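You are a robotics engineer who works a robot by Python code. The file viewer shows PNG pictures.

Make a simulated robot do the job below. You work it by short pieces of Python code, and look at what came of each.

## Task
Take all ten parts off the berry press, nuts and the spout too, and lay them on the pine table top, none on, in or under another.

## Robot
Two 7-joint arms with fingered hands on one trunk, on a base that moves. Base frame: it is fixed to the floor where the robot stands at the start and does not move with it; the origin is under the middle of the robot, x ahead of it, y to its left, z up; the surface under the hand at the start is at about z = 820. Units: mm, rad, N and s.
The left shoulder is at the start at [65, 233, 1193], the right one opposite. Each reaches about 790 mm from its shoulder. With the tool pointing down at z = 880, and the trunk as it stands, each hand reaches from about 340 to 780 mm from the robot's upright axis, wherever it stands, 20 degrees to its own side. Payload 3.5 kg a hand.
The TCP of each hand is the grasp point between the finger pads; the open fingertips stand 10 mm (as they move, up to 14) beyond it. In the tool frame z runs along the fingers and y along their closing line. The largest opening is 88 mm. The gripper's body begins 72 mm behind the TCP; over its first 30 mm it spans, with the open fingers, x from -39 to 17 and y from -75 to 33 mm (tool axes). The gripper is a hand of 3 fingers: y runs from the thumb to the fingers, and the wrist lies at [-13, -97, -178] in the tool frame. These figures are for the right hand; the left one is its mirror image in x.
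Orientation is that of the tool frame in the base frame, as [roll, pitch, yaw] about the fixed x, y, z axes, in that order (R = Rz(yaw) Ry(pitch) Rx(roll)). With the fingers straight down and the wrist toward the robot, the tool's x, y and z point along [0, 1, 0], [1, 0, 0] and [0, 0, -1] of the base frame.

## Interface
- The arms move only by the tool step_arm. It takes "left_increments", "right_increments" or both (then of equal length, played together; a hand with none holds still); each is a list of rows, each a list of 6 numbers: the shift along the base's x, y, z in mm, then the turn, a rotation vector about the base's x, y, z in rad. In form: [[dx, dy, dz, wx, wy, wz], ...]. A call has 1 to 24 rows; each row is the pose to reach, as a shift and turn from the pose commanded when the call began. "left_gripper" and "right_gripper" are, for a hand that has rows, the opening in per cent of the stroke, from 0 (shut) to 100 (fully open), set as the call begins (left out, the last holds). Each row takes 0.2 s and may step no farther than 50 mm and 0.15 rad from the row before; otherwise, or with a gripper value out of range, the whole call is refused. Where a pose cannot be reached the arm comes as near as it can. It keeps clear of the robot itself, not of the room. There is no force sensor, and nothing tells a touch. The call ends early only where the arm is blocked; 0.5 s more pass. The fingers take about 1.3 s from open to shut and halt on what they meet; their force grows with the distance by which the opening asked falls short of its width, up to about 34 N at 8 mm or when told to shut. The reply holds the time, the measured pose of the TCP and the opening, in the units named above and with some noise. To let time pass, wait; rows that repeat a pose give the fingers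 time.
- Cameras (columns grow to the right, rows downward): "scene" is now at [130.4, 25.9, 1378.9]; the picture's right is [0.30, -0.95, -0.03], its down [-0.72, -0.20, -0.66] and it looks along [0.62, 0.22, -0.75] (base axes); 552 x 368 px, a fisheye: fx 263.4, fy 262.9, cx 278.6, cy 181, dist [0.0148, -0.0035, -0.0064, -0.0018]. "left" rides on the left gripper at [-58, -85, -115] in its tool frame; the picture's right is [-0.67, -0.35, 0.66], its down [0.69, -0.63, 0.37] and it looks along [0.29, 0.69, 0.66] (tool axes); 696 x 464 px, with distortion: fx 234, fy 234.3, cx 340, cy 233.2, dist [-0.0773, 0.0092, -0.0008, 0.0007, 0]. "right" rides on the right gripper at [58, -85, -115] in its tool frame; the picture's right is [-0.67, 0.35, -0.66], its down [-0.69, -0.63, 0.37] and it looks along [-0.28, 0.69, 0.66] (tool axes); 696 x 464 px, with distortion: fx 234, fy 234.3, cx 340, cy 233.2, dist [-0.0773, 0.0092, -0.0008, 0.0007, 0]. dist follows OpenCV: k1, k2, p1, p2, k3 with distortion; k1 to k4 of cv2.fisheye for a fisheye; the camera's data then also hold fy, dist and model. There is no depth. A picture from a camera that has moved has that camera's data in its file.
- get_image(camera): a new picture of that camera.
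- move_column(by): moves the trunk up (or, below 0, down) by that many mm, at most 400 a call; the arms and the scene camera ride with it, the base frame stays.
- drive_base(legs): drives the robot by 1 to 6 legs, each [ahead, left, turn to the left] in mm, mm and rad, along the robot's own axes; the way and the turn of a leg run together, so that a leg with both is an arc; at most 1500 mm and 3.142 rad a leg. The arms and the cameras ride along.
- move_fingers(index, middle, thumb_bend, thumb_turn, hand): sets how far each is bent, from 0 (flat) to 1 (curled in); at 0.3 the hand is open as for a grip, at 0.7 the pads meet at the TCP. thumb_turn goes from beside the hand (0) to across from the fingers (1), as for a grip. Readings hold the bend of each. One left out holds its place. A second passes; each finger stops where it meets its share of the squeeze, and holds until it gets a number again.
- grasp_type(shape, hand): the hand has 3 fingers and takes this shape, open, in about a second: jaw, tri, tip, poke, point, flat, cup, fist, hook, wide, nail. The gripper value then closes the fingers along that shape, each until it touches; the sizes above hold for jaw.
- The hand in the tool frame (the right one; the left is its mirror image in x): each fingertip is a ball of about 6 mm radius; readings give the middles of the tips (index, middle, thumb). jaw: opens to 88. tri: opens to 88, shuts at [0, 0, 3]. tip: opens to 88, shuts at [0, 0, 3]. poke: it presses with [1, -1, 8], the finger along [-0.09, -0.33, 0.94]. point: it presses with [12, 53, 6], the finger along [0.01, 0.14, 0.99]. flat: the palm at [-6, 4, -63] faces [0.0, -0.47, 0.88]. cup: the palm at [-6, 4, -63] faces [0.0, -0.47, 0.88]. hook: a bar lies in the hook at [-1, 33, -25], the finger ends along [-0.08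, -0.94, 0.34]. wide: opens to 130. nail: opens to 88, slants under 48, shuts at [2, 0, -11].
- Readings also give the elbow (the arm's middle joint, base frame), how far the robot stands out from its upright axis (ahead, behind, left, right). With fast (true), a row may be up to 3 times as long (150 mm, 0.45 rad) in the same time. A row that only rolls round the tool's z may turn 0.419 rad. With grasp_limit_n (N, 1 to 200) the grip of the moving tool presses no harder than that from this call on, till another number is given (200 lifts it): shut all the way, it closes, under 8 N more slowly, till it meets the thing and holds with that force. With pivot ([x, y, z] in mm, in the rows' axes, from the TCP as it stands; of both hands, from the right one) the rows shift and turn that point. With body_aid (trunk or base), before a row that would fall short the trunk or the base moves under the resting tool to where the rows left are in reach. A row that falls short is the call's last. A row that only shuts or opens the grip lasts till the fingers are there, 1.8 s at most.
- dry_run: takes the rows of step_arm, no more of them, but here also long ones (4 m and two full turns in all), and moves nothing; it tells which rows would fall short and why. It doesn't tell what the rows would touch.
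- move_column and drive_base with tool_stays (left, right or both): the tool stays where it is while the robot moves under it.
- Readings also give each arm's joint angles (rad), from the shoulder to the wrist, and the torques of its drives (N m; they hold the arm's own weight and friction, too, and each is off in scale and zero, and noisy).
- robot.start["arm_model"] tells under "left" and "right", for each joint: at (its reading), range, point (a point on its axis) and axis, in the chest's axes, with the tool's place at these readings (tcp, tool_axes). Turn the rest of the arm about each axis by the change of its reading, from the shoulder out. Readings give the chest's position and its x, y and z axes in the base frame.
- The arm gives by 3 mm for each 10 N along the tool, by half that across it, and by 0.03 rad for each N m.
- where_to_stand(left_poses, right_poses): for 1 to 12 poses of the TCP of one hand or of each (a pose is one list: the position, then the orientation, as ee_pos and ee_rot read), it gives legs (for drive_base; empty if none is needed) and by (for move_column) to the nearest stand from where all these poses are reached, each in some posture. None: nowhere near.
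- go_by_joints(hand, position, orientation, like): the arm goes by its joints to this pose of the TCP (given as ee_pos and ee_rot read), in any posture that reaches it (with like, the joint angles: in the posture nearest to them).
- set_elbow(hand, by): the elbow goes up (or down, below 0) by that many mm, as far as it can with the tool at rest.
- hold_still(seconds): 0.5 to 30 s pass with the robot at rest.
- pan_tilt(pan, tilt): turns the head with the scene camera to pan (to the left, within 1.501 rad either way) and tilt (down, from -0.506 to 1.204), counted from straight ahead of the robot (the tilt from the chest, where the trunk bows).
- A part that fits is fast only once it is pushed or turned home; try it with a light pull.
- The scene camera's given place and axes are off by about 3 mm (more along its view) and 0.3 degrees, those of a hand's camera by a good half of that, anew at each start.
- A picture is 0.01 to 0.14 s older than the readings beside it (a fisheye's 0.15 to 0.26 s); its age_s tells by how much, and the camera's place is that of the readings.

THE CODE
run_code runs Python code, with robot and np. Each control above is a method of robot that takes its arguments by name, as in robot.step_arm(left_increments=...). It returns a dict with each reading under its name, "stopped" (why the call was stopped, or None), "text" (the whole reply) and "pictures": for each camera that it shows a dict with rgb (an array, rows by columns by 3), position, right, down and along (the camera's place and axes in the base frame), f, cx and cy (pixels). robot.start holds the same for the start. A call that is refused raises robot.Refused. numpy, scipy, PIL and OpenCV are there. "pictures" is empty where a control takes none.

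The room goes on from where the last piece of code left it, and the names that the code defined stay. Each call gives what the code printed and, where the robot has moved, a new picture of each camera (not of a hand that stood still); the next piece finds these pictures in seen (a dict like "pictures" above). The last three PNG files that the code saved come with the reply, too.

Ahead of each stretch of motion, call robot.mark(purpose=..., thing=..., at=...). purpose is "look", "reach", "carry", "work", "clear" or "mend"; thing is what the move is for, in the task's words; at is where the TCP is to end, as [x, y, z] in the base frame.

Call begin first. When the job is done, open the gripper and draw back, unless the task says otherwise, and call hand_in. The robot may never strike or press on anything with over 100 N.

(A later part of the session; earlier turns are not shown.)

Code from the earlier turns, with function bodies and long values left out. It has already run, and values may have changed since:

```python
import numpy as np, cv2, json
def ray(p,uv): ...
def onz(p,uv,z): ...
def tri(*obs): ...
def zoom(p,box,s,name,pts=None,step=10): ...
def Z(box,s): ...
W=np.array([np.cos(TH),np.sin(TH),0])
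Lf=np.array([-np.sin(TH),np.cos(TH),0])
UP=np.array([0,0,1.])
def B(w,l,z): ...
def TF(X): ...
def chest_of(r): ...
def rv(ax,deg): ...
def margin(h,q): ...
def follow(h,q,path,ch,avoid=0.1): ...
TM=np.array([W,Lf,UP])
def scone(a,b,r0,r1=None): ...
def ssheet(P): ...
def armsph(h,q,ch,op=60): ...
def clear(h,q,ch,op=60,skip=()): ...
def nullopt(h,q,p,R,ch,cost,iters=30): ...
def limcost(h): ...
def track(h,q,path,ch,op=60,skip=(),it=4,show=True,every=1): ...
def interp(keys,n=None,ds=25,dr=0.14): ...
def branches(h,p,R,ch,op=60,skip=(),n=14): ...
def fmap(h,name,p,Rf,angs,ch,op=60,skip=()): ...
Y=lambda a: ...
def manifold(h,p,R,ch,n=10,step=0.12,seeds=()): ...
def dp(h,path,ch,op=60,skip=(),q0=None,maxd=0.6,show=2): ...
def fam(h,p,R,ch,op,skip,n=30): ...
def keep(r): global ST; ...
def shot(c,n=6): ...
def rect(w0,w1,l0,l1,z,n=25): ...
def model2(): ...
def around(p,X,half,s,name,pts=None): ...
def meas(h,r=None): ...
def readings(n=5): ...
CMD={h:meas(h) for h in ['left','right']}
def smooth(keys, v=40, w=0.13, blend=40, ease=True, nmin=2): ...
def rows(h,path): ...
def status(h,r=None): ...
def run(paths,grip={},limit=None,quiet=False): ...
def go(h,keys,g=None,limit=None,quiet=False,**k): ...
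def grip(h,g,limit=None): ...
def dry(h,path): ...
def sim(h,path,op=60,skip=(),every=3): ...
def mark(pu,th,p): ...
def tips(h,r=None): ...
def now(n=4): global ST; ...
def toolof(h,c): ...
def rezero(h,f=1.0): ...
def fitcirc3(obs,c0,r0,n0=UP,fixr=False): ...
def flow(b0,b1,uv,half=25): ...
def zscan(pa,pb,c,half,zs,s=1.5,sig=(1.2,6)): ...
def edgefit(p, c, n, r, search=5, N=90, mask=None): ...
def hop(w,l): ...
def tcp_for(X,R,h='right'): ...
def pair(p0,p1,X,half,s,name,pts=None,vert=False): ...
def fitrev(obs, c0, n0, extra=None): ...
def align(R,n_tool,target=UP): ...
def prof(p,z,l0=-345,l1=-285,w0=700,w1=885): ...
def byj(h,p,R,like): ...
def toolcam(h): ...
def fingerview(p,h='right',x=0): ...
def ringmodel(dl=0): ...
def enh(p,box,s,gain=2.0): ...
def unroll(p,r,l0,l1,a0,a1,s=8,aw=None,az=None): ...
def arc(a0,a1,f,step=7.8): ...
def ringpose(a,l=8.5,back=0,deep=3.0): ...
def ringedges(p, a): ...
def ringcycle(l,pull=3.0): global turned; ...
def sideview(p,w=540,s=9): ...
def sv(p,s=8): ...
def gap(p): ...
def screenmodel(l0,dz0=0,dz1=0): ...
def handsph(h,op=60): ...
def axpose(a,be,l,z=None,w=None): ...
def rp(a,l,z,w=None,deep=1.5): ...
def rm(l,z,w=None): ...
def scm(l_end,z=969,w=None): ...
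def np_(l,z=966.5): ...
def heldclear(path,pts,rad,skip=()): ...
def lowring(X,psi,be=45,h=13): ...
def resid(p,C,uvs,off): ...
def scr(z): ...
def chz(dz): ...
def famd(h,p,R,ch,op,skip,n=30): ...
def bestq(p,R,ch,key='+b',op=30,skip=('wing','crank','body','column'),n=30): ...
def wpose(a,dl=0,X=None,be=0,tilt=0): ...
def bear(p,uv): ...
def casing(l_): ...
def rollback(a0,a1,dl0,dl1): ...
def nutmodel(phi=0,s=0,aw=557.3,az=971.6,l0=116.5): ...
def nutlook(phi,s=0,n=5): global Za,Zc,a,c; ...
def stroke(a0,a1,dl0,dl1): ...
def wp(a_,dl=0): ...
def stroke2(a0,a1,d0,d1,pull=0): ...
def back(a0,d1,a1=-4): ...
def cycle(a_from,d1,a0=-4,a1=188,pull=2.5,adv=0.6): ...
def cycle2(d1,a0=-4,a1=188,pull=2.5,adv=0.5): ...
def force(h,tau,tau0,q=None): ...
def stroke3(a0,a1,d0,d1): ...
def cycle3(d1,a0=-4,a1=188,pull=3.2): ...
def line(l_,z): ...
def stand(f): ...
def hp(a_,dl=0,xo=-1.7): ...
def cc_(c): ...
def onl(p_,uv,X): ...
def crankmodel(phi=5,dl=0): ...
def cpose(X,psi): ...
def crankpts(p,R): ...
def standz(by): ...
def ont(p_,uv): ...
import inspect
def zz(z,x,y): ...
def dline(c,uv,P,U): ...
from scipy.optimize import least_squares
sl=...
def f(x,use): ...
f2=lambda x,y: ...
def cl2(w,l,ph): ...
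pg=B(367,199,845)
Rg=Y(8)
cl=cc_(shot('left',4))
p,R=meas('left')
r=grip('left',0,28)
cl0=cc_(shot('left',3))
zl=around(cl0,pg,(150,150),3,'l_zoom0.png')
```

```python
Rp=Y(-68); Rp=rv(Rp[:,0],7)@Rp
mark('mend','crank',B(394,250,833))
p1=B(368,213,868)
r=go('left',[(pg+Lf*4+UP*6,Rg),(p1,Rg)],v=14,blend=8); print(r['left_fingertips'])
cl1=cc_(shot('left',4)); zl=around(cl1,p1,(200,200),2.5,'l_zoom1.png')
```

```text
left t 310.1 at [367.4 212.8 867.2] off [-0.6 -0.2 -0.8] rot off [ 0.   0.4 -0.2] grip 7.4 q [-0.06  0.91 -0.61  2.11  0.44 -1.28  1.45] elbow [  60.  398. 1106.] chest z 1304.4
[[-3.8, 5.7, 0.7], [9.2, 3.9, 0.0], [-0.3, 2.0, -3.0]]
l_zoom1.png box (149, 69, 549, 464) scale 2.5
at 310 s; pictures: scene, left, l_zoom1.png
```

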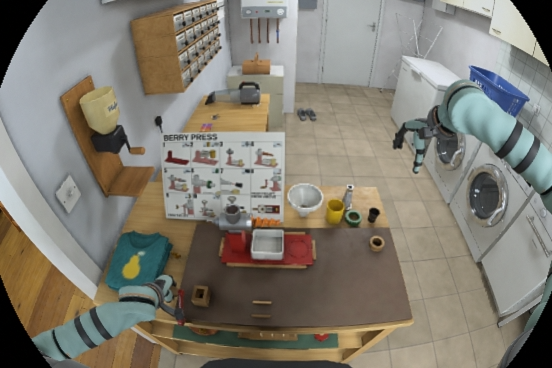

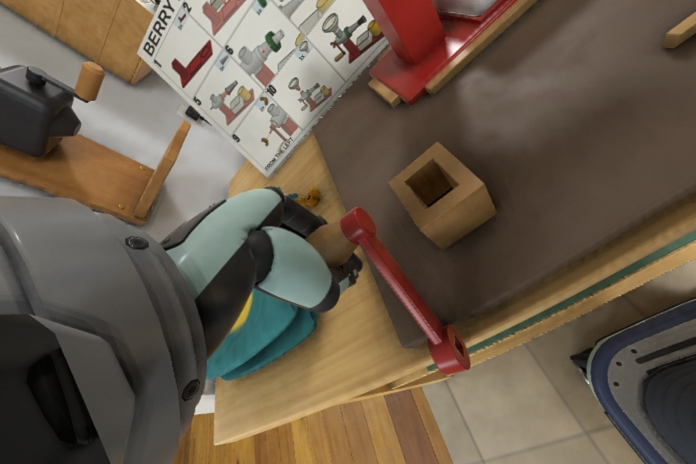

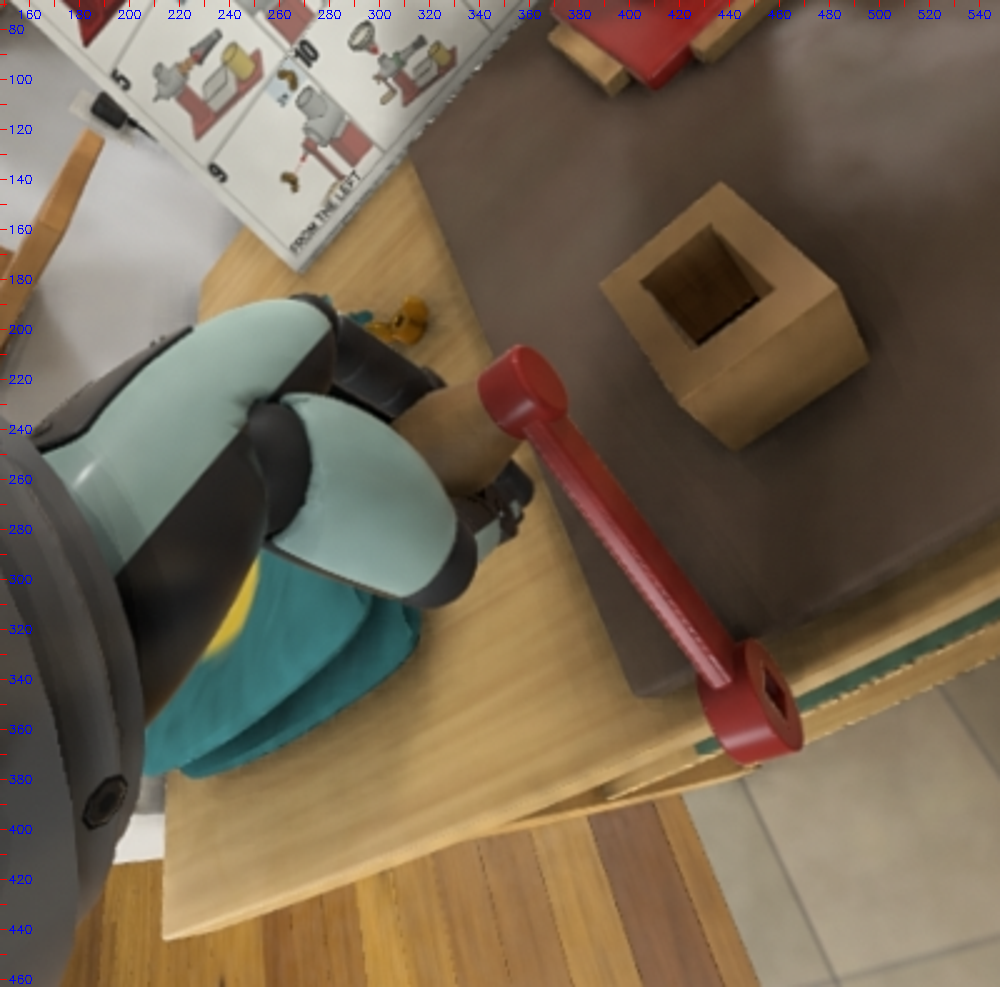

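```python
cs=shot('scene',10); zs=around(cs,B(345,190,860),(36,32),14,'s_zoom.png')
cl1=cc_(shot('left',8)); zl=around(cl1,B(345,185,862),(110,110),5,'l_zoom1.png')
print(ST['left_fingertips'],ST['left_grip_width'])
```

```text
s_zoom.png box (144, 274, 216, 338) scale 14
l_zoom1.png box (293, 168, 513, 388) scale 5
[[-3.8, 5.7, 0.7], [9.2, 3.9, 0.0], [-0.3, 2.0, -3.0]] 7.4
at 310 s; pictures: s_zoom.png, l_zoom1.png
```

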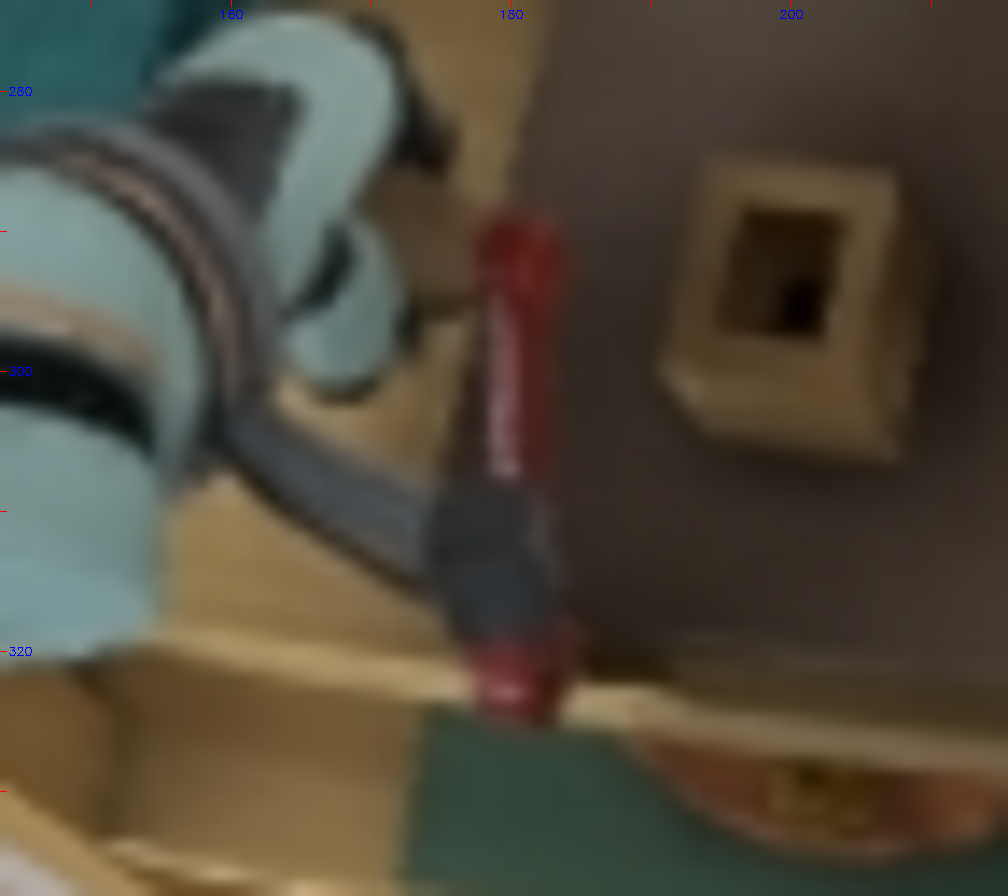

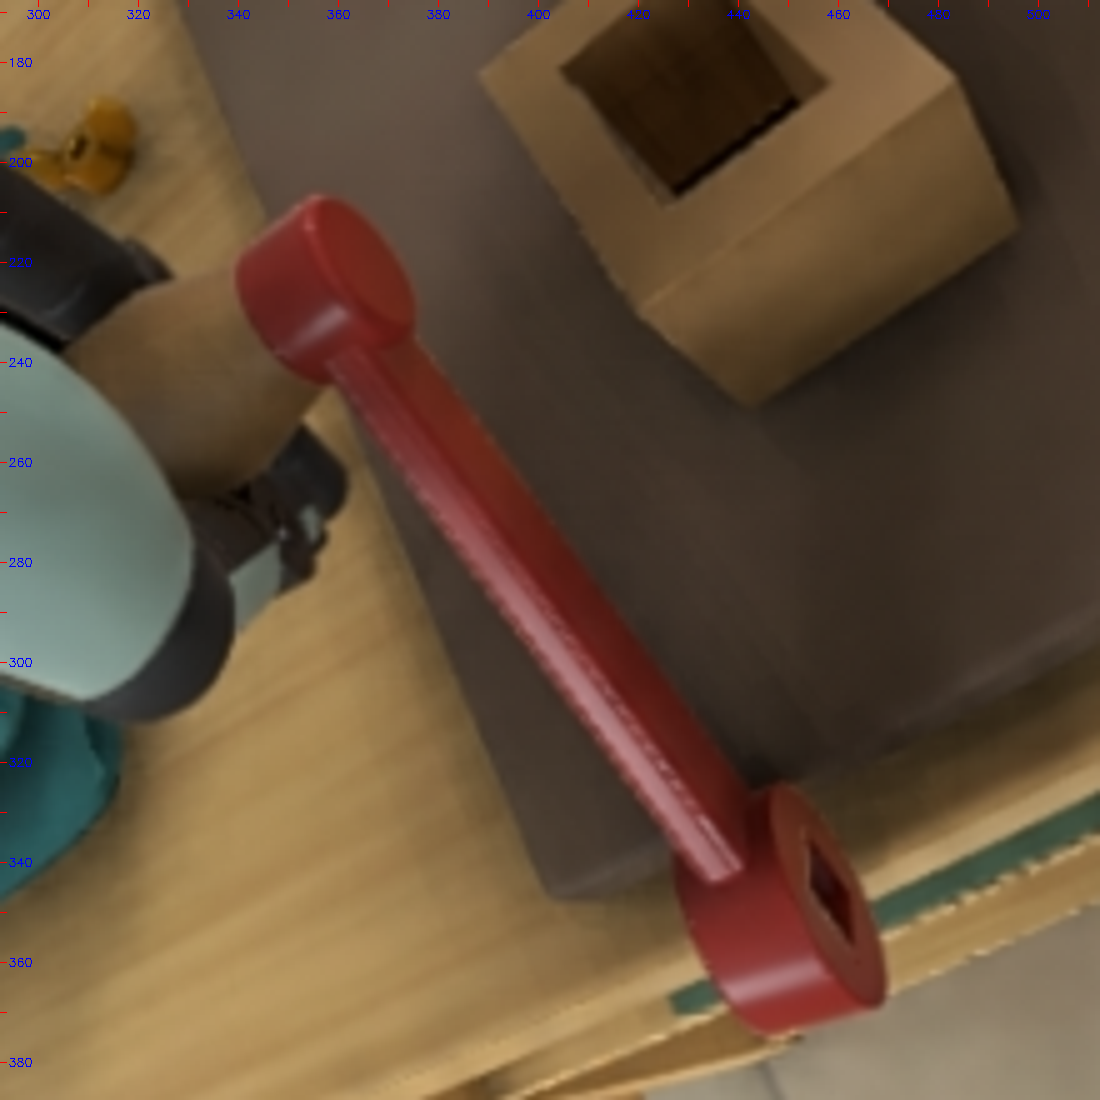

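```python
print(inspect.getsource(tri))
bo=tri([(cl1,zz(zl,360,265)),(cs,zz(zs,530,256))]); hu=tri([(cl1,zz(zl,830,892)),(cs,zz(zs,548,668))])
print(bo,hu)
```

```text
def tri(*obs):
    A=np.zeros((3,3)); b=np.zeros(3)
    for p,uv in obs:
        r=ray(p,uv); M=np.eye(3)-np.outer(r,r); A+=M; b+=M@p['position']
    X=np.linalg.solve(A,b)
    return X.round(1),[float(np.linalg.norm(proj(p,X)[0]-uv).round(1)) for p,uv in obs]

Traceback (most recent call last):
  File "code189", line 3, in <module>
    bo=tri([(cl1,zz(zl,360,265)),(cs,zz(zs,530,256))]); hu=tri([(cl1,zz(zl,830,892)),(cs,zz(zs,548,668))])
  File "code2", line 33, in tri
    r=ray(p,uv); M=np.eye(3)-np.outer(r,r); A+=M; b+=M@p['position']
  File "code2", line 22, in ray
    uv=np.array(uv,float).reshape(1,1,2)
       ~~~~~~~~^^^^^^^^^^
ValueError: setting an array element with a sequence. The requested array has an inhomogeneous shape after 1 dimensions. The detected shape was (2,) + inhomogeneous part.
at 310 s; pictures: none, as the robot has not moved
```

```python
bo,e1=tri((cl1,zz(zl,360,265)),(cs,zz(zs,530,256))); hu,e2=tri((cl1,zz(zl,830,892)),(cs,zz(zs,548,668)))
print(TF(bo),e1,TF(hu),e2,np.linalg.norm(bo-hu))
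p,R=meas('left'); print('tool',R.T@(bo-p),R.T@(hu-p))
# circle fits from the left picture alone
cb=[zz(zl,*p) for p in ((325,197),(365,212),(400,255),(415,300),(400,334),(360,322),(325,278),(307,228))]
chb=[zz(zl,*p) for p in ((785,785),(825,825),(865,900),(885,975),(875,1005),(835,975),(795,900),(772,820))]
def fc(c,uvs,r,X0,N0):
    def f(x):
        N=N0+x[3]*W+x[4]*UP; N=N/np.linalg.norm(N); out=[]
        for uv in uvs:
            d=ray(c,uv); t=((x[:3]-c['position'])@N)/(d@N); out.append(np.linalg.norm(c['position']+t*d-x[:3])-r)
        return out+[x[3]*3,x[4]*3]
    s=least_squares(f,np.r_[X0,0,0]); return TF(s.x[:3]),s.x[3:].round(2),np.round(s.fun,1)
N0=-Lf+0.1*W
for r_ in (8,9): print(r_,fc(cl1,cb,r_,bo,N0))
for r_ in (13,14): print(r_,fc(cl1,chb,r_,hu,N0))
```

```text
[380.9 185.8 882. ] [2.9, 0.7] [303.8 174.4 864.8] [2.3, 0.4] 79.77367986999222
tool [-28.54396129   9.60751009 -14.89221353] [-29.45690475 -68.16962846   2.82002106]
8 (array([365.2, 177.1, 898.3]), array([-0.31,  0.1 ]), array([-0.1,  0.1,  0.1, -0.1, -0.1,  0.2, -0.1,  0. , -0.9,  0.3]))
9 (array([374.9, 181.3, 887.6]), array([-0.31,  0.1 ]), array([-0.1,  0.1,  0.1, -0.1, -0.1,  0.2, -0.1,  0.1, -0.9,  0.3]))
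13 (array([308.7, 187.4, 819. ]), array([-0.22,  0.03]), array([ 0.2, -0.2,  0.1,  0. , -0.2,  0.2, -0.1, -0.1, -0.7,  0.1]))
14 (array([310.1, 190.7, 806.5]), array([-0.22,  0.03]), array([ 0.2, -0.2,  0.1,  0. , -0.2,  0.2, -0.1, -0.1, -0.7,  0.1]))
at 310 s; pictures: none, as the robot has not moved
```

```python
c0=sl[0][0]; z0=Z((286,264),5)
for z in (835,840,845):
    a=[onz(c0,zz(z0,*p),z) for p in ((868,705),(970,838),(930,662),(1025,790),(600,303),(640,358),(635,281),(683,340))]
    print(z,'hub dia',np.linalg.norm(a[0]-a[1]).round(1),np.linalg.norm(a[2]-a[3]).round(1),'thick',np.linalg.norm(a[1]-a[3]).round(1),'hub c',TF(np.mean(a[:4],0)))
# rigid fit on circles: near face of the hub and of the boss
for rh in (10.5,11,11.5,12,12.5):
    X,n,res=fc(cl1,chb,rh,hu,N0); print(rh,X,n,np.linalg.norm(X-np.array([376,182,886])).round(1))
# the hub's left face in the first view
ch0=[zz(z0,*p) for p in ((868,705),(890,712),(930,760),(962,815),(970,838),(945,822),(905,778),(878,735))]
around(c0,B(287,156,840),24,20,'h0.png')
```

```text
835 hub dia 23.5 22.5 thick 12.5 hub c [287.2 154.8 835. ]
840 hub dia 23.0 22.1 thick 12.3 hub c [287.4 155.6 840. ]
845 hub dia 22.6 21.6 thick 12.1 hub c [287.7 156.4 845. ]
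10.5 [305.  179.1 850.4] [-0.22  0.03] 79.5
11 [305.7 180.8 844.2] [-0.22  0.03] 81.8
11.5 [306.5 182.4 837.9] [-0.22  0.03] 84.5
12 [307.2 184.1 831.6] [-0.22  0.03] 87.7
12.5 [307.9 185.7 825.3] [-0.22  0.03] 91.3
h0.png box (450, 389, 498, 437) scale 20
at 310 s; pictures: h0.png
```

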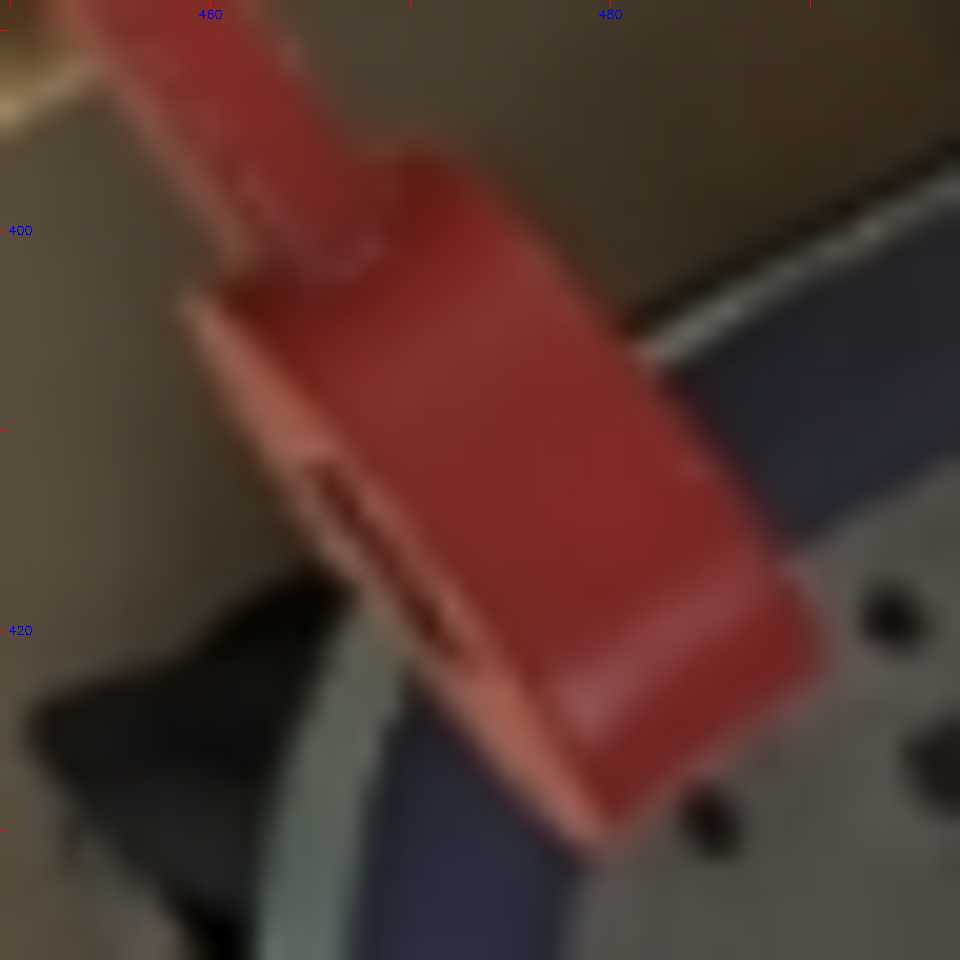

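```python
p2=B(382,224,880); R2=Y(0); R2=rv(R2[:,0],4)@R2
r=go('left',[(p1+UP*8+W*2+Lf*2,Rg),(p2,R2)],v=12,blend=6); print(r['left_fingertips'])
cl2_=cc_(shot('left',4)); zoom(cl2_,(293,168,513,388),5,'l_zoom2.png')
```

```text
left t 311.3 at [380.3 223.2 879.5] off [-1.7 -0.8 -0.5] rot off [ 0.3 -0.1  0. ] grip 3.6 q [ 0.04  1.02 -0.62  2.08  0.65 -1.21  1.28] elbow [  83.  416. 1134.] chest z 1304.4
[[-5.8, 5.7, 1.6], [8.7, 3.0, 0.7], [-0.4, 3.1, -1.7]]
at 311 s; pictures: scene, left, l_zoom2.png
```

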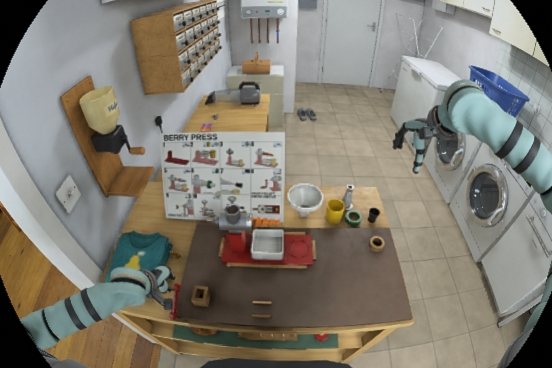

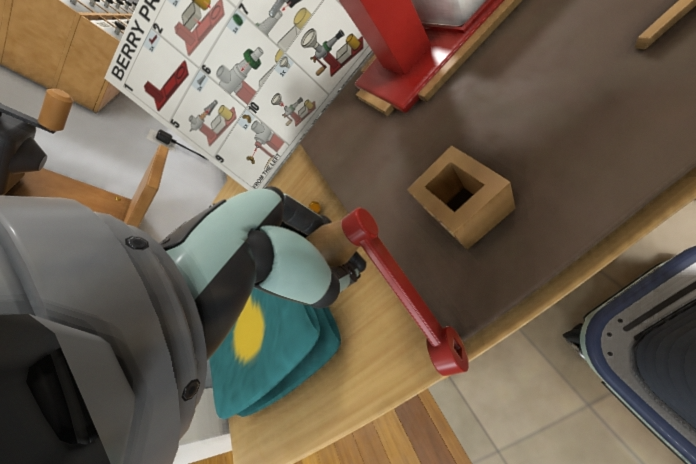

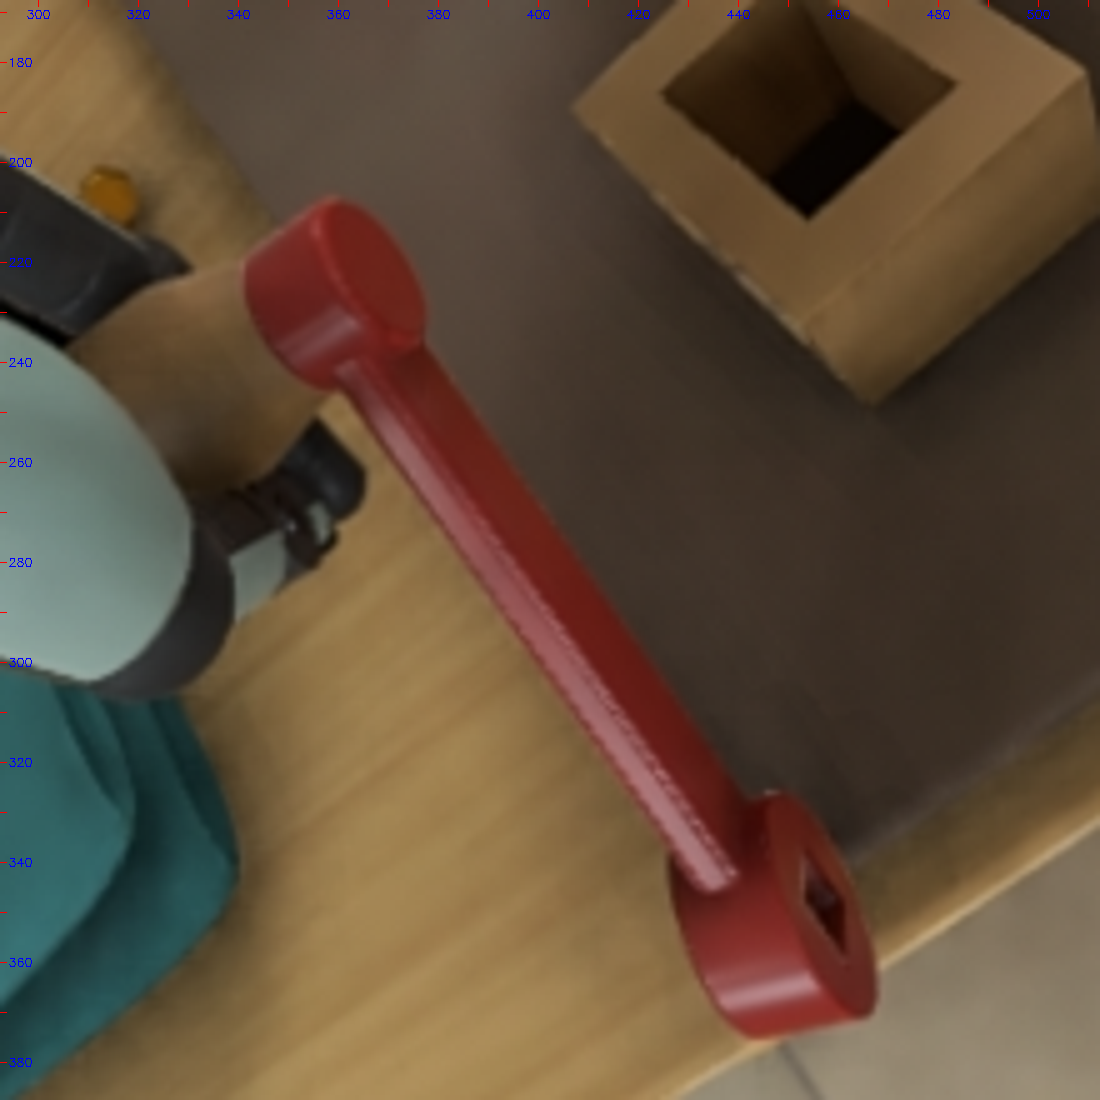

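```python
p,R=meas('left'); zl2=Z((293,168),5)
chb2=[zz(zl2,*q) for q in ((780,792),(820,835),(858,905),(877,985),(866,1018),(828,985),(788,905),(767,822))]
cb2=[zz(zl2,*q) for q in ((338,199),(378,216),(412,258),(426,305),(410,343),(368,330),(333,283),(318,230))]
Xh,_,rs=fc(cl2_,chb2,11.3,hu,-Lf); Xb,_,rs2=fc(cl2_,cb2,9,bo,-Lf); print(Xh,Xb,np.linalg.norm(Xh-Xb),rs,rs2)
hub_t=R.T@(B(*Xh)-p); boss_t=R.T@(B(*Xb)-p); print('tool hub',hub_t.round(1),'boss',boss_t.round(1))
ch=chest_of(ST); q0=np.array(ST['left_joint angles'])
for ph,w,l in ((-60,401,252),(-68,391,252),(-75,383,254)):
    Rp=Y(ph); Rp=rv(Rp[:,0],15)@Rp; pp=B(w,l,837)
    a=TM@Rp[:,0]
    print(ph,'crank room',round(cl2(w+5*a[0],l+5*a[1],ph),1),'hub',TF(pp+Rp@(hub_t+[6,0,0])),'boss',TF(pp+Rp@boss_t))
    path=smooth([CMD['left'],(B(w+4,l-2,878),Rp),(pp,Rp)],blend=20)
    Q,E=follow('left',q0,path,ch); print(Q[-1].round(2),min(margin('left',x).min() for x in Q).round(2),np.abs(np.diff(Q,axis=0)).max().round(2),clear('left',Q[-1],ch,29,('crank',))[:4])
    print(heldclear(path,[hub_t+[6,0,0]],11.5,('crank',)))
```

```text
[303.9 164.8 990.1] [302.7 164.8 992.5] 2.6832815729997224 [ 0.  0.  0.  0.  0.  0.  0.  0. -0.  0.] [ 0.  0.  0.  0.  0.  0.  0.  0.  0. -0.]
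tool hub [ -57.8  -83.8 -105.4] boss [ -57.8  -85.2 -107.7]
-60 crank room 7.6 hub [329.3 272.6 960.5] boss [323.7 270.2 963.1]
[ 0.48  1.13 -1.05  1.62  1.57 -0.84 -0.36] 0.46 0.2 [(1, 'mat', 1), (1, 'table', 1), (10, 'shirt', 11), (30, 'sq', 4)]
[(125, 'sq', 0), (127, 'sq', 1), (130, 'sq', 2), (134, 'sq', 3), (139, 'sq', 4), (144, 'sq', 5), (143, 'shirt', 6), (141, 'shirt', 7), (136, 'shirt', 8), (110, 'shirt', 9), (100, 'shirt', 10)]
-68 crank room 9.6 hub [322.8 282.3 960.5] boss [317.  280.8 963.1]
[ 0.49  1.14 -1.08  1.63  1.64 -0.85 -0.52] 0.46 0.21 [(0, 'mat', 1), (1, 'table', 1), (9, 'shirt', 11), (24, 'sq', 4)]
[(125, 'sq', 0), (128, 'sq', 1), (132, 'sq', 2), (136, 'sq', 3), (141, 'sq', 4), (146, 'sq', 5), (146, 'shirt', 6), (143, 'shirt', 7), (141, 'shirt', 8), (137, 'shirt', 9), (111, 'shirt', 10), (101, 'shirt', 11)]
-75 crank room 11.3 hub [319.  292.4 960.5] boss [313.1 291.6 963.1]
[ 0.5   1.16 -1.1   1.64  1.71 -0.87 -0.67] 0.46 0.21 [(1, 'mat', 1), (1, 'table', 1), (6, 'shirt', 11), (24, 'sq', 4)]
[(125, 'sq', 0), (129, 'sq', 1), (133, 'sq', 2), (137, 'sq', 3), (142, 'sq', 4), (148, 'sq', 5), (147, 'shirt', 6), (144, 'shirt', 7), (142, 'shirt', 8), (141, 'shirt', 9), (137, 'shirt', 10), (112, 'shirt', 11), (102, 'shirt', 12)]
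at 311 s; pictures: none, as the robot has not moved
```

```python
Xh,_,rs=fc(cl2_,chb2,11.3,B(320,205,848),-Lf); Xb,_,rs2=fc(cl2_,cb2,9,B(385,193,898),-Lf); print(Xh,Xb,np.linalg.norm(Xh-Xb))
hub_t=R.T@(B(*Xh)-p); boss_t=R.T@(B(*Xb)-p); print('tool hub',hub_t.round(1),'boss',boss_t.round(1))
for ph,w,l,t in ((-60,401,254,13),(-68,391,254,13),(-72,387,255,13)):
    Rp=Y(ph); Rp=rv(Rp[:,0],t)@Rp; pp=B(w,l,836)
    a=TM@Rp[:,0]
    print(ph,'crank room',round(cl2(w+5*a[0],l+5*a[1],ph),1),'hub',TF(pp+Rp@(hub_t+[6,0,0])),'boss',TF(pp+Rp@boss_t))
    path=smooth([CMD['left'],(B(w+4,l-2,878),Rp),(pp,Rp)],blend=20)
    Q,E=follow('left',q0,path,ch); print(Q[-1].round(2),min(margin('left',x).min() for x in Q).round(2),np.abs(np.diff(Q,axis=0)).max().round(2),clear('left',Q[-1],ch,29,('crank',))[:4])
    print(heldclear(path,[hub_t+[6,0,0]],11.5,('crank',)))
```

```text
[316.  200.9 859.7] [384.4 189.2 903.1] 81.84748010782002
tool hub [-22.4 -62.8  24. ] boss [-33.9   2.5 -24. ]
-60 crank room 6.4 hub [353.5 303.4 826.7] boss [375.5 230.3 858.8]
[ 0.48  1.14 -1.06  1.61  1.61 -0.79 -0.43] 0.46 0.22 [(2, 'mat', 1), (2, 'table', 0), (7, 'shirt', 11), (33, 'sq', 4)]
[(16, 'mat', 0), (18, 'mat', 1), (24, 'mat', 2), (32, 'mat', 3), (33, 'shirt', 4), (22, 'shirt', 5), (12, 'shirt', 6), (6, 'shirt', 7), (-1, 'shirt', 8), (-5, 'shirt', 9), (-4, 'shirt', 10)]
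-68 crank room 8.8 hub [350.9 309.6 826.7] boss [362.5 234.  858.8]
[ 0.49  1.16 -1.09  1.62  1.7  -0.81 -0.6 ] 0.46 0.22 [(1, 'mat', 1), (2, 'table', 1), (6, 'shirt', 11), (27, 'sq', 4)]
[(16, 'mat', 0), (18, 'mat', 1), (23, 'mat', 2), (31, 'mat', 3), (33, 'table', 4), (28, 'shirt', 5), (20, 'shirt', 6), (13, 'shirt', 7), (8, 'shirt', 8), (1, 'shirt', 9), (-2, 'shirt', 10), (-4, 'table', 11)]
-72 crank room 9.4 hub [350.8 313.2 826.7] boss [357.2 237.1 858.8]
[ 0.49  1.16 -1.1   1.62  1.74 -0.82 -0.69] 0.46 0.21 [(1, 'mat', 1), (2, 'table', 1), (4, 'shirt', 11), (27, 'sq', 4)]
[(16, 'mat', 0), (18, 'mat', 1), (22, 'mat', 2), (30, 'mat', 3), (32, 'table', 4), (32, 'shirt', 5), (24, 'shirt', 6), (17, 'shirt', 7), (12, 'shirt', 8), (7, 'shirt', 9), (-1, 'shirt', 10), (-2, 'shirt', 11), (-4, 'table', 12)]
at 311 s; pictures: none, as the robot has not moved
```

```python
Rp=Y(-68); Rp=rv(Rp[:,0],14)@Rp; pp=B(379,254,836.5)
path=smooth([CMD['left'],(B(388,252,880),Rp),(pp+UP*12,Rp)],blend=20,w=0.11)
print(heldclear(path,[hub_t+[6,0,0]],11.5,('crank',))); print(TF(pp+Rp@(hub_t+[6,0,0])))
mark('mend','crank',pp)
r=run({'left':path}); print(r['left_fingertips'])
cl=cc_(shot('left',4)); zoom(cl,(293,168,513,408),4.5,'l_zoom2.png')
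```

```text
[(16, 'mat', 0), (17, 'mat', 1), (21, 'mat', 2), (26, 'mat', 3), (33, 'mat', 4), (34, 'table', 5), (34, 'shirt', 6), (27, 'shirt', 7), (22, 'shirt', 8), (18, 'shirt', 9), (14, 'shirt', 10), (11, 'shirt', 11), (8, 'shirt', 12), (9, 'table', 13)]
[338.8 309.7 828.4]
left t 315.1 at [379.5 255.6 849.7] off [0.5 1.6 1.2] rot off [0.1 0.  0.1] grip 3.4 q [ 0.44  1.21 -1.04  1.73  1.63 -0.85 -0.5 ] elbow [ 163.  434. 1198.] chest z 1304.5
[[-5.8, 5.7, 1.6], [8.7, 3.0, 0.7], [-0.4, 3.1, -1.7]]
at 315 s; pictures: scene, left, l_zoom2.png
```

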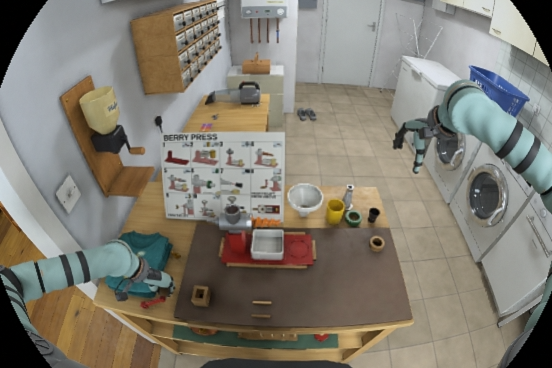

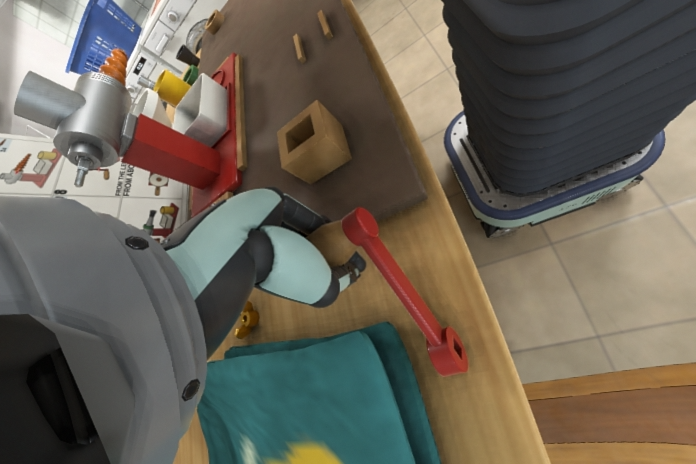

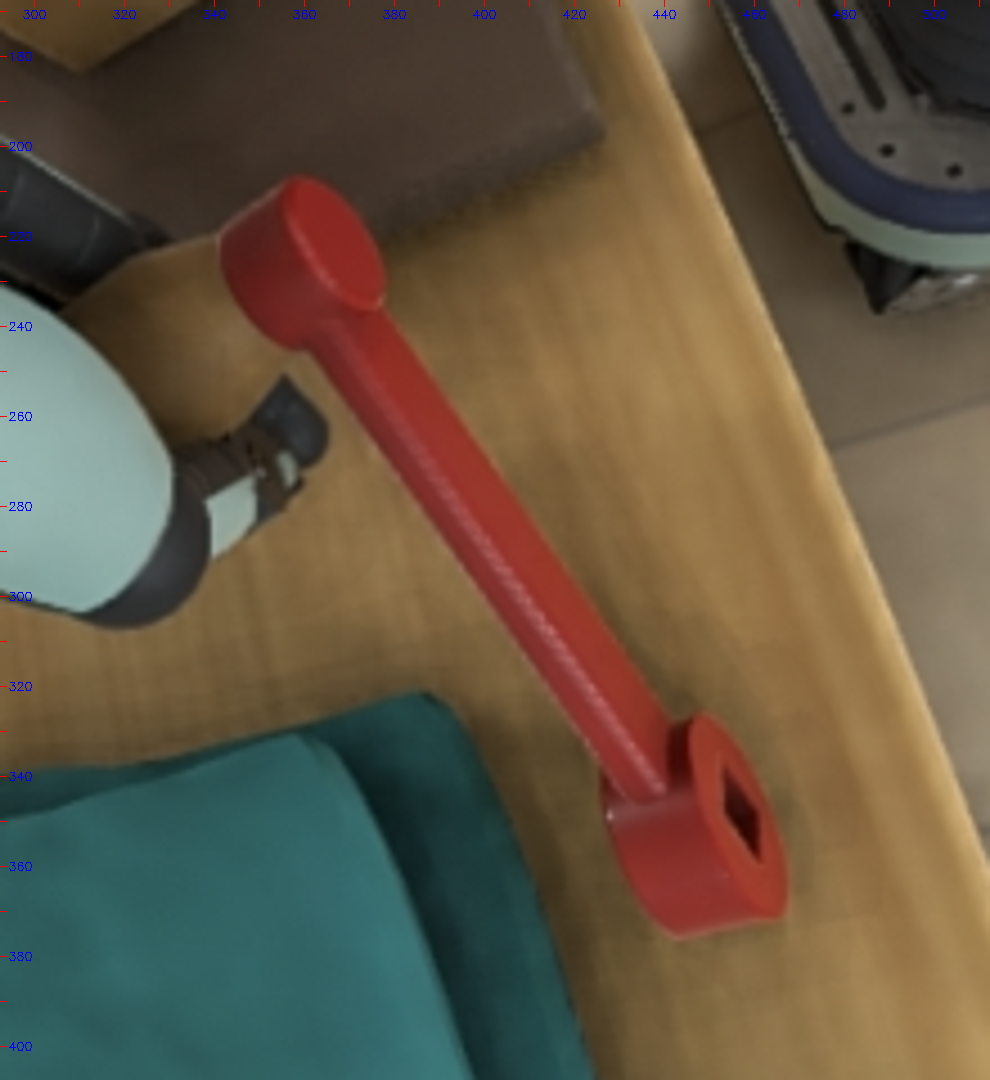

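```python
pp=B(379,253,835)
r=go('left',[(pp,Rp)],v=8); print(r['left_fingertips'])
r=grip('left',17); print(r['left_fingertips'])
cl=cc_(shot('left',2)); zoom(cl,(293,168,513,408),4,'l_zoom1.png')
r=grip('left',33); print(r['left_fingertips'])
cl=cc_(shot('left',4)); zoom(cl,(293,168,513,408),4,'l_zoom2.png')
```

```text
left t 316.2 at [379.1 253.1 835.7] off [0.1 0.1 0.7] rot off [0.2 0.1 0.1] grip 3.2 q [ 0.44  1.17 -1.05  1.69  1.62 -0.83 -0.52] elbow [ 160.  426. 1189.] chest z 1304.5
[[-6.5, 5.2, 2.1], [8.7, 3.0, 0.7], [-0.4, 3.1, -1.7]]
left t 317.6 at [378.9 253.  836.9] off [-0.1 -0.   1.9] rot off [0.1 0.  0.1] grip 15.3 q [ 0.44  1.17 -1.04  1.68  1.62 -0.83 -0.52] elbow [ 162.  430. 1189.] chest z 1304.4
[[-5.9, 11.4, 1.6], [6.9, 8.7, 0.9], [0.4, -2.6, -1.5]]
left t 318.4 at [378.7 253.2 837.1] off [-0.3  0.2  2.1] rot off [0.1 0.  0.1] grip 27.2 q [ 0.44  1.17 -1.04  1.68  1.62 -0.83 -0.52] elbow [ 162.  430. 1189.] chest z 1304.5
[[-5.0, 19.6, 4.2], [9.5, 21.4, 3.3], [1.1, -20.4, 3.4]]
at 318 s; pictures: scene, left, l_zoom1.png, l_zoom2.png
```

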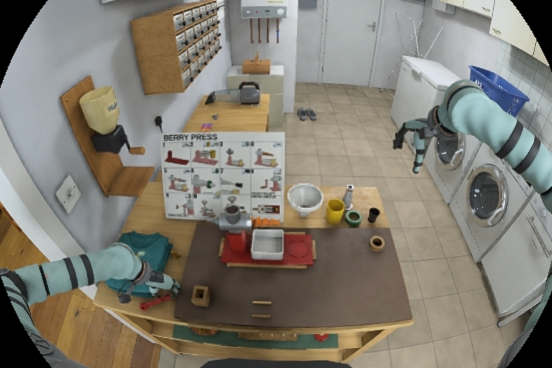

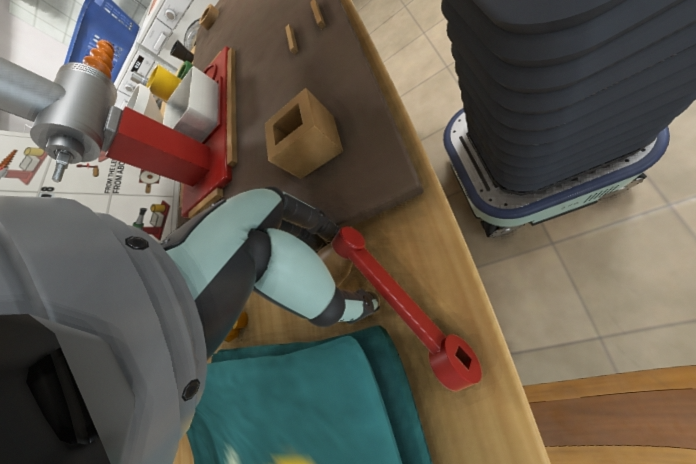

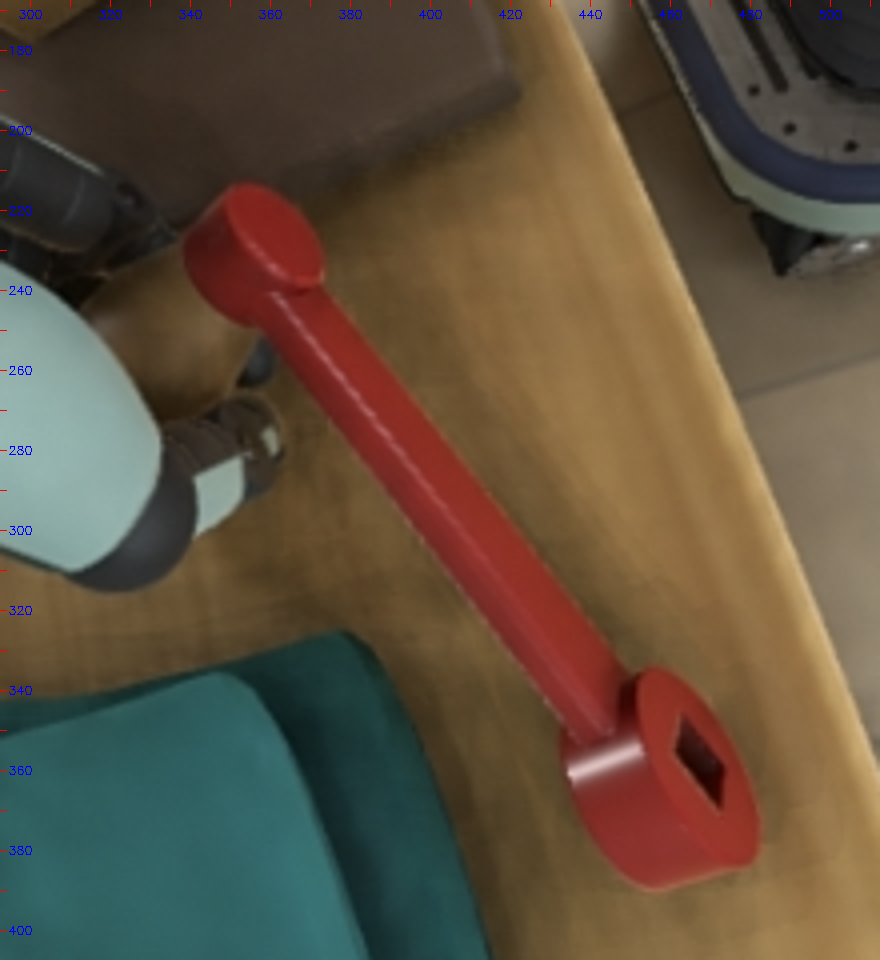

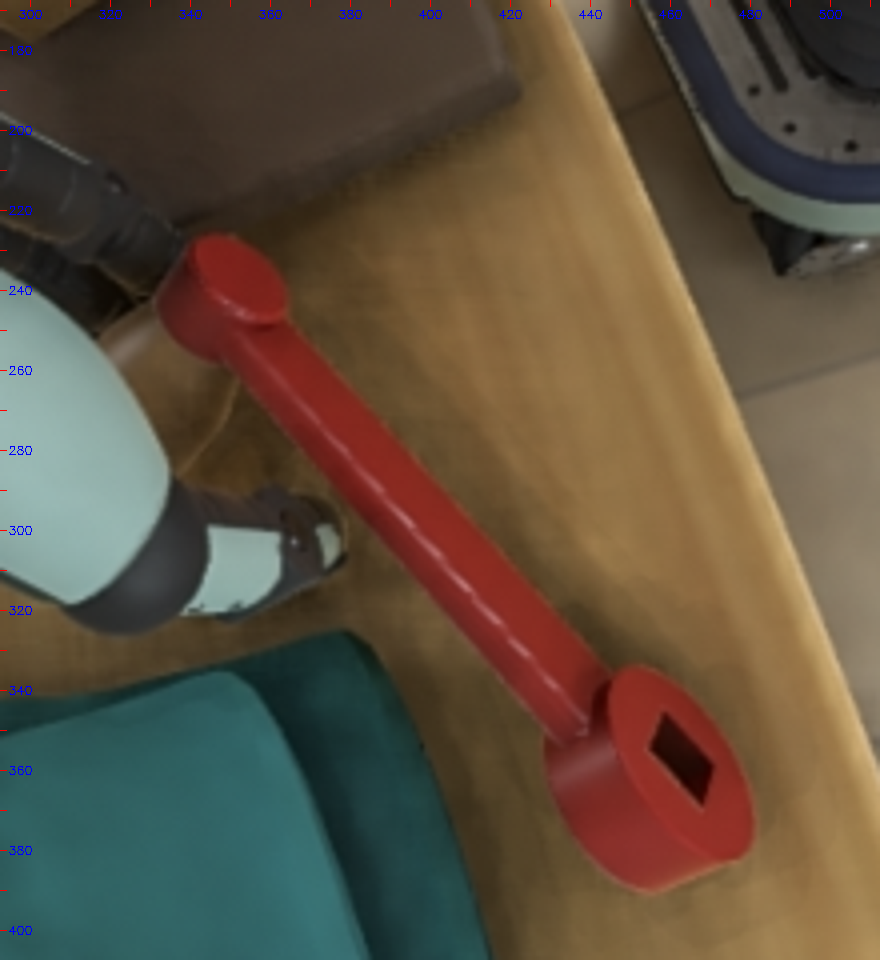

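```python
cl=cc_(shot('left',8)); zl=around(cl,B(365,250,840),(55,55),10,'l_zoom1.png')
z4=Z((293,168),4)
cb3=[zz(z4,*q) for q in ((215,235),(250,245),(280,280),(288,310),(268,323),(235,315),(203,283),(193,252))]
ch3=[zz(z4,*q) for q in ((638,666),(685,690),(735,760),(755,825),(735,858),(690,835),(635,765),(610,700))]
Xb,nb,rs2=fc(cl,cb3,9,B(350,238,845),-W); Xh,nh,rs=fc(cl,ch3,11.3,B(335,310,831),-W); print(Xb,Xh,np.linalg.norm(Xb-Xh))
def fc2(c,uvs,r,X0,N0):
    def f(x):
        N=N0+x[3]*Lf+x[4]*UP; N=N/np.linalg.norm(N); out=[]
        for uv in uvs:
            d=ray(c,uv); t=((x[:3]-c['position'])@N)/(d@N); out.append(np.linalg.norm(c['position']+t*d-x[:3])-r)
        return out
    s=least_squares(f,np.r_[X0,0,0]); return TF(s.x[:3]),s.x[3:].round(2),np.round(s.fun,1)
print(fc2(cl,cb3,9,B(350,238,845),-W),fc2(cl,ch3,11.3,B(335,310,831),-W))
p,R=meas('left'); print([TF(p+R@np.array(t)) for t in ST['left_fingertips']])
```

```text
l_zoom1.png box (309, 205, 419, 315) scale 10
[304.7 279.9 959.2] [328.2 310.8 837.8] 127.45595317598948
(array([303.3, 277.7, 960.3]), array([-0.26,  0.34]), array([0., 0., 0., 0., 0., 0., 0., 0.])) (array([327.9, 309.7, 839.5]), array([-0.37,  0.27]), array([-0.3,  0.3, -0.1, -0.1,  0.2, -0.1, -0.2,  0.3]))
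[array([380.9, 234.7, 828.3]), array([395. , 238.3, 828.7]), array([372. , 272.8, 838.8])]
at 318 s; pictures: l_zoom1.png
```

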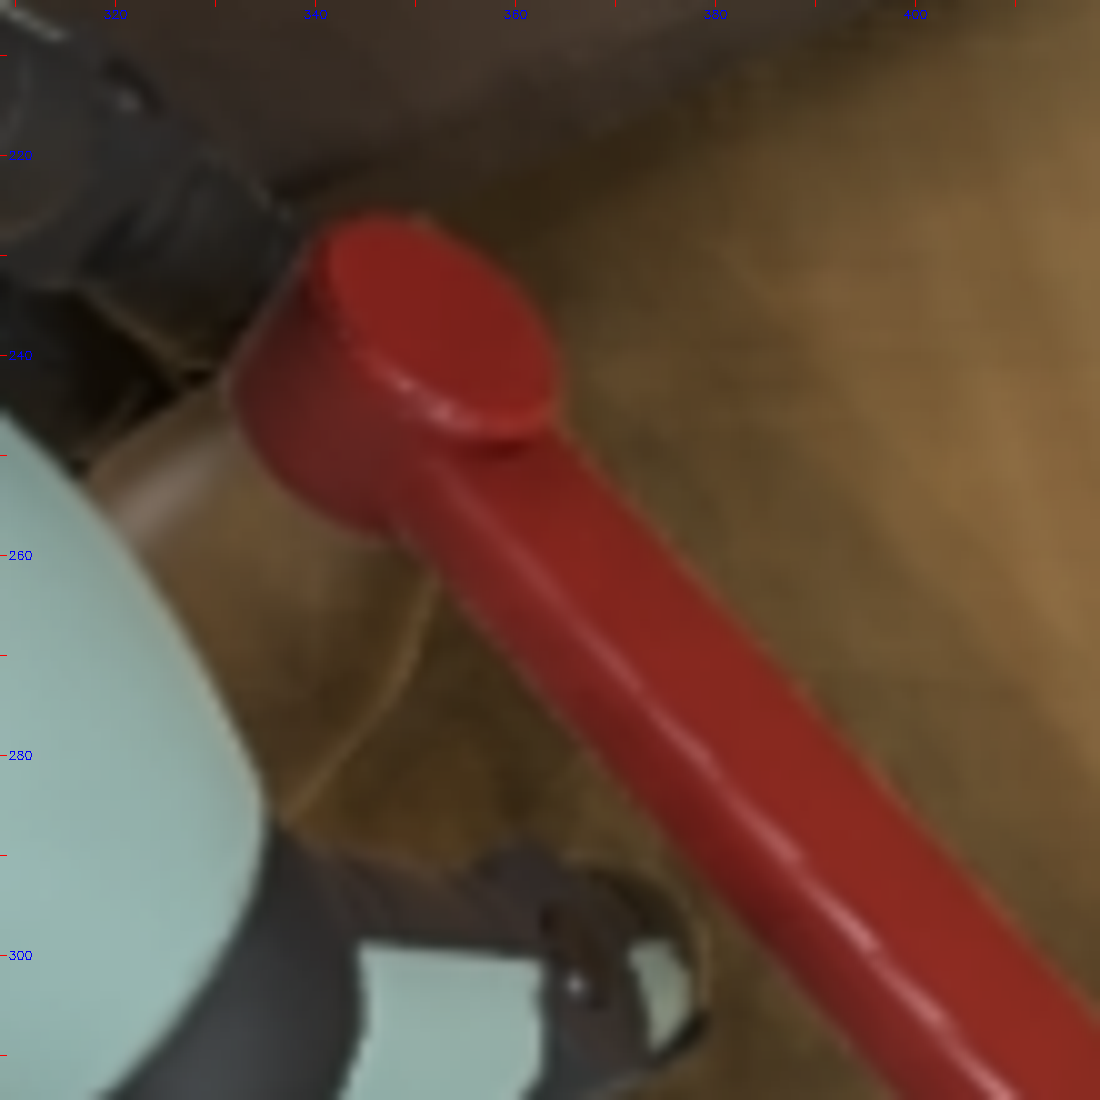

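```python
yh=0.37*W-0.93*Lf
mark('clear','crank',pp+yh*8+UP*60)
r=run({'left':[(pp+yh*2.5+UP*1.5,Rp),(pp+yh*5+UP*3,Rp),(pp+yh*7+UP*4.5,Rp),(pp+yh*8+UP*7,Rp)]},{'left':44}); print(r['left_fingertips'])
cl=cc_(shot('left',4)); zoom(cl,(293,168,513,408),4,'l_zoom2.png')
```

```text
left t 319.7 at [382.  250.5 841.5] off [ 0.   4.9 -0.5] rot off [ 0.3 -0.   0.3] grip 38.0 q [ 0.45  1.18 -1.05  1.7   1.61 -0.85 -0.48] elbow [ 165.  431. 1191.] chest z 1304.1
[[-4.2, 25.2, 4.1], [10.2, 23.7, 2.1], [0.0, -25.9, 2.9]]
at 320 s; pictures: scene, left, l_zoom2.png
```

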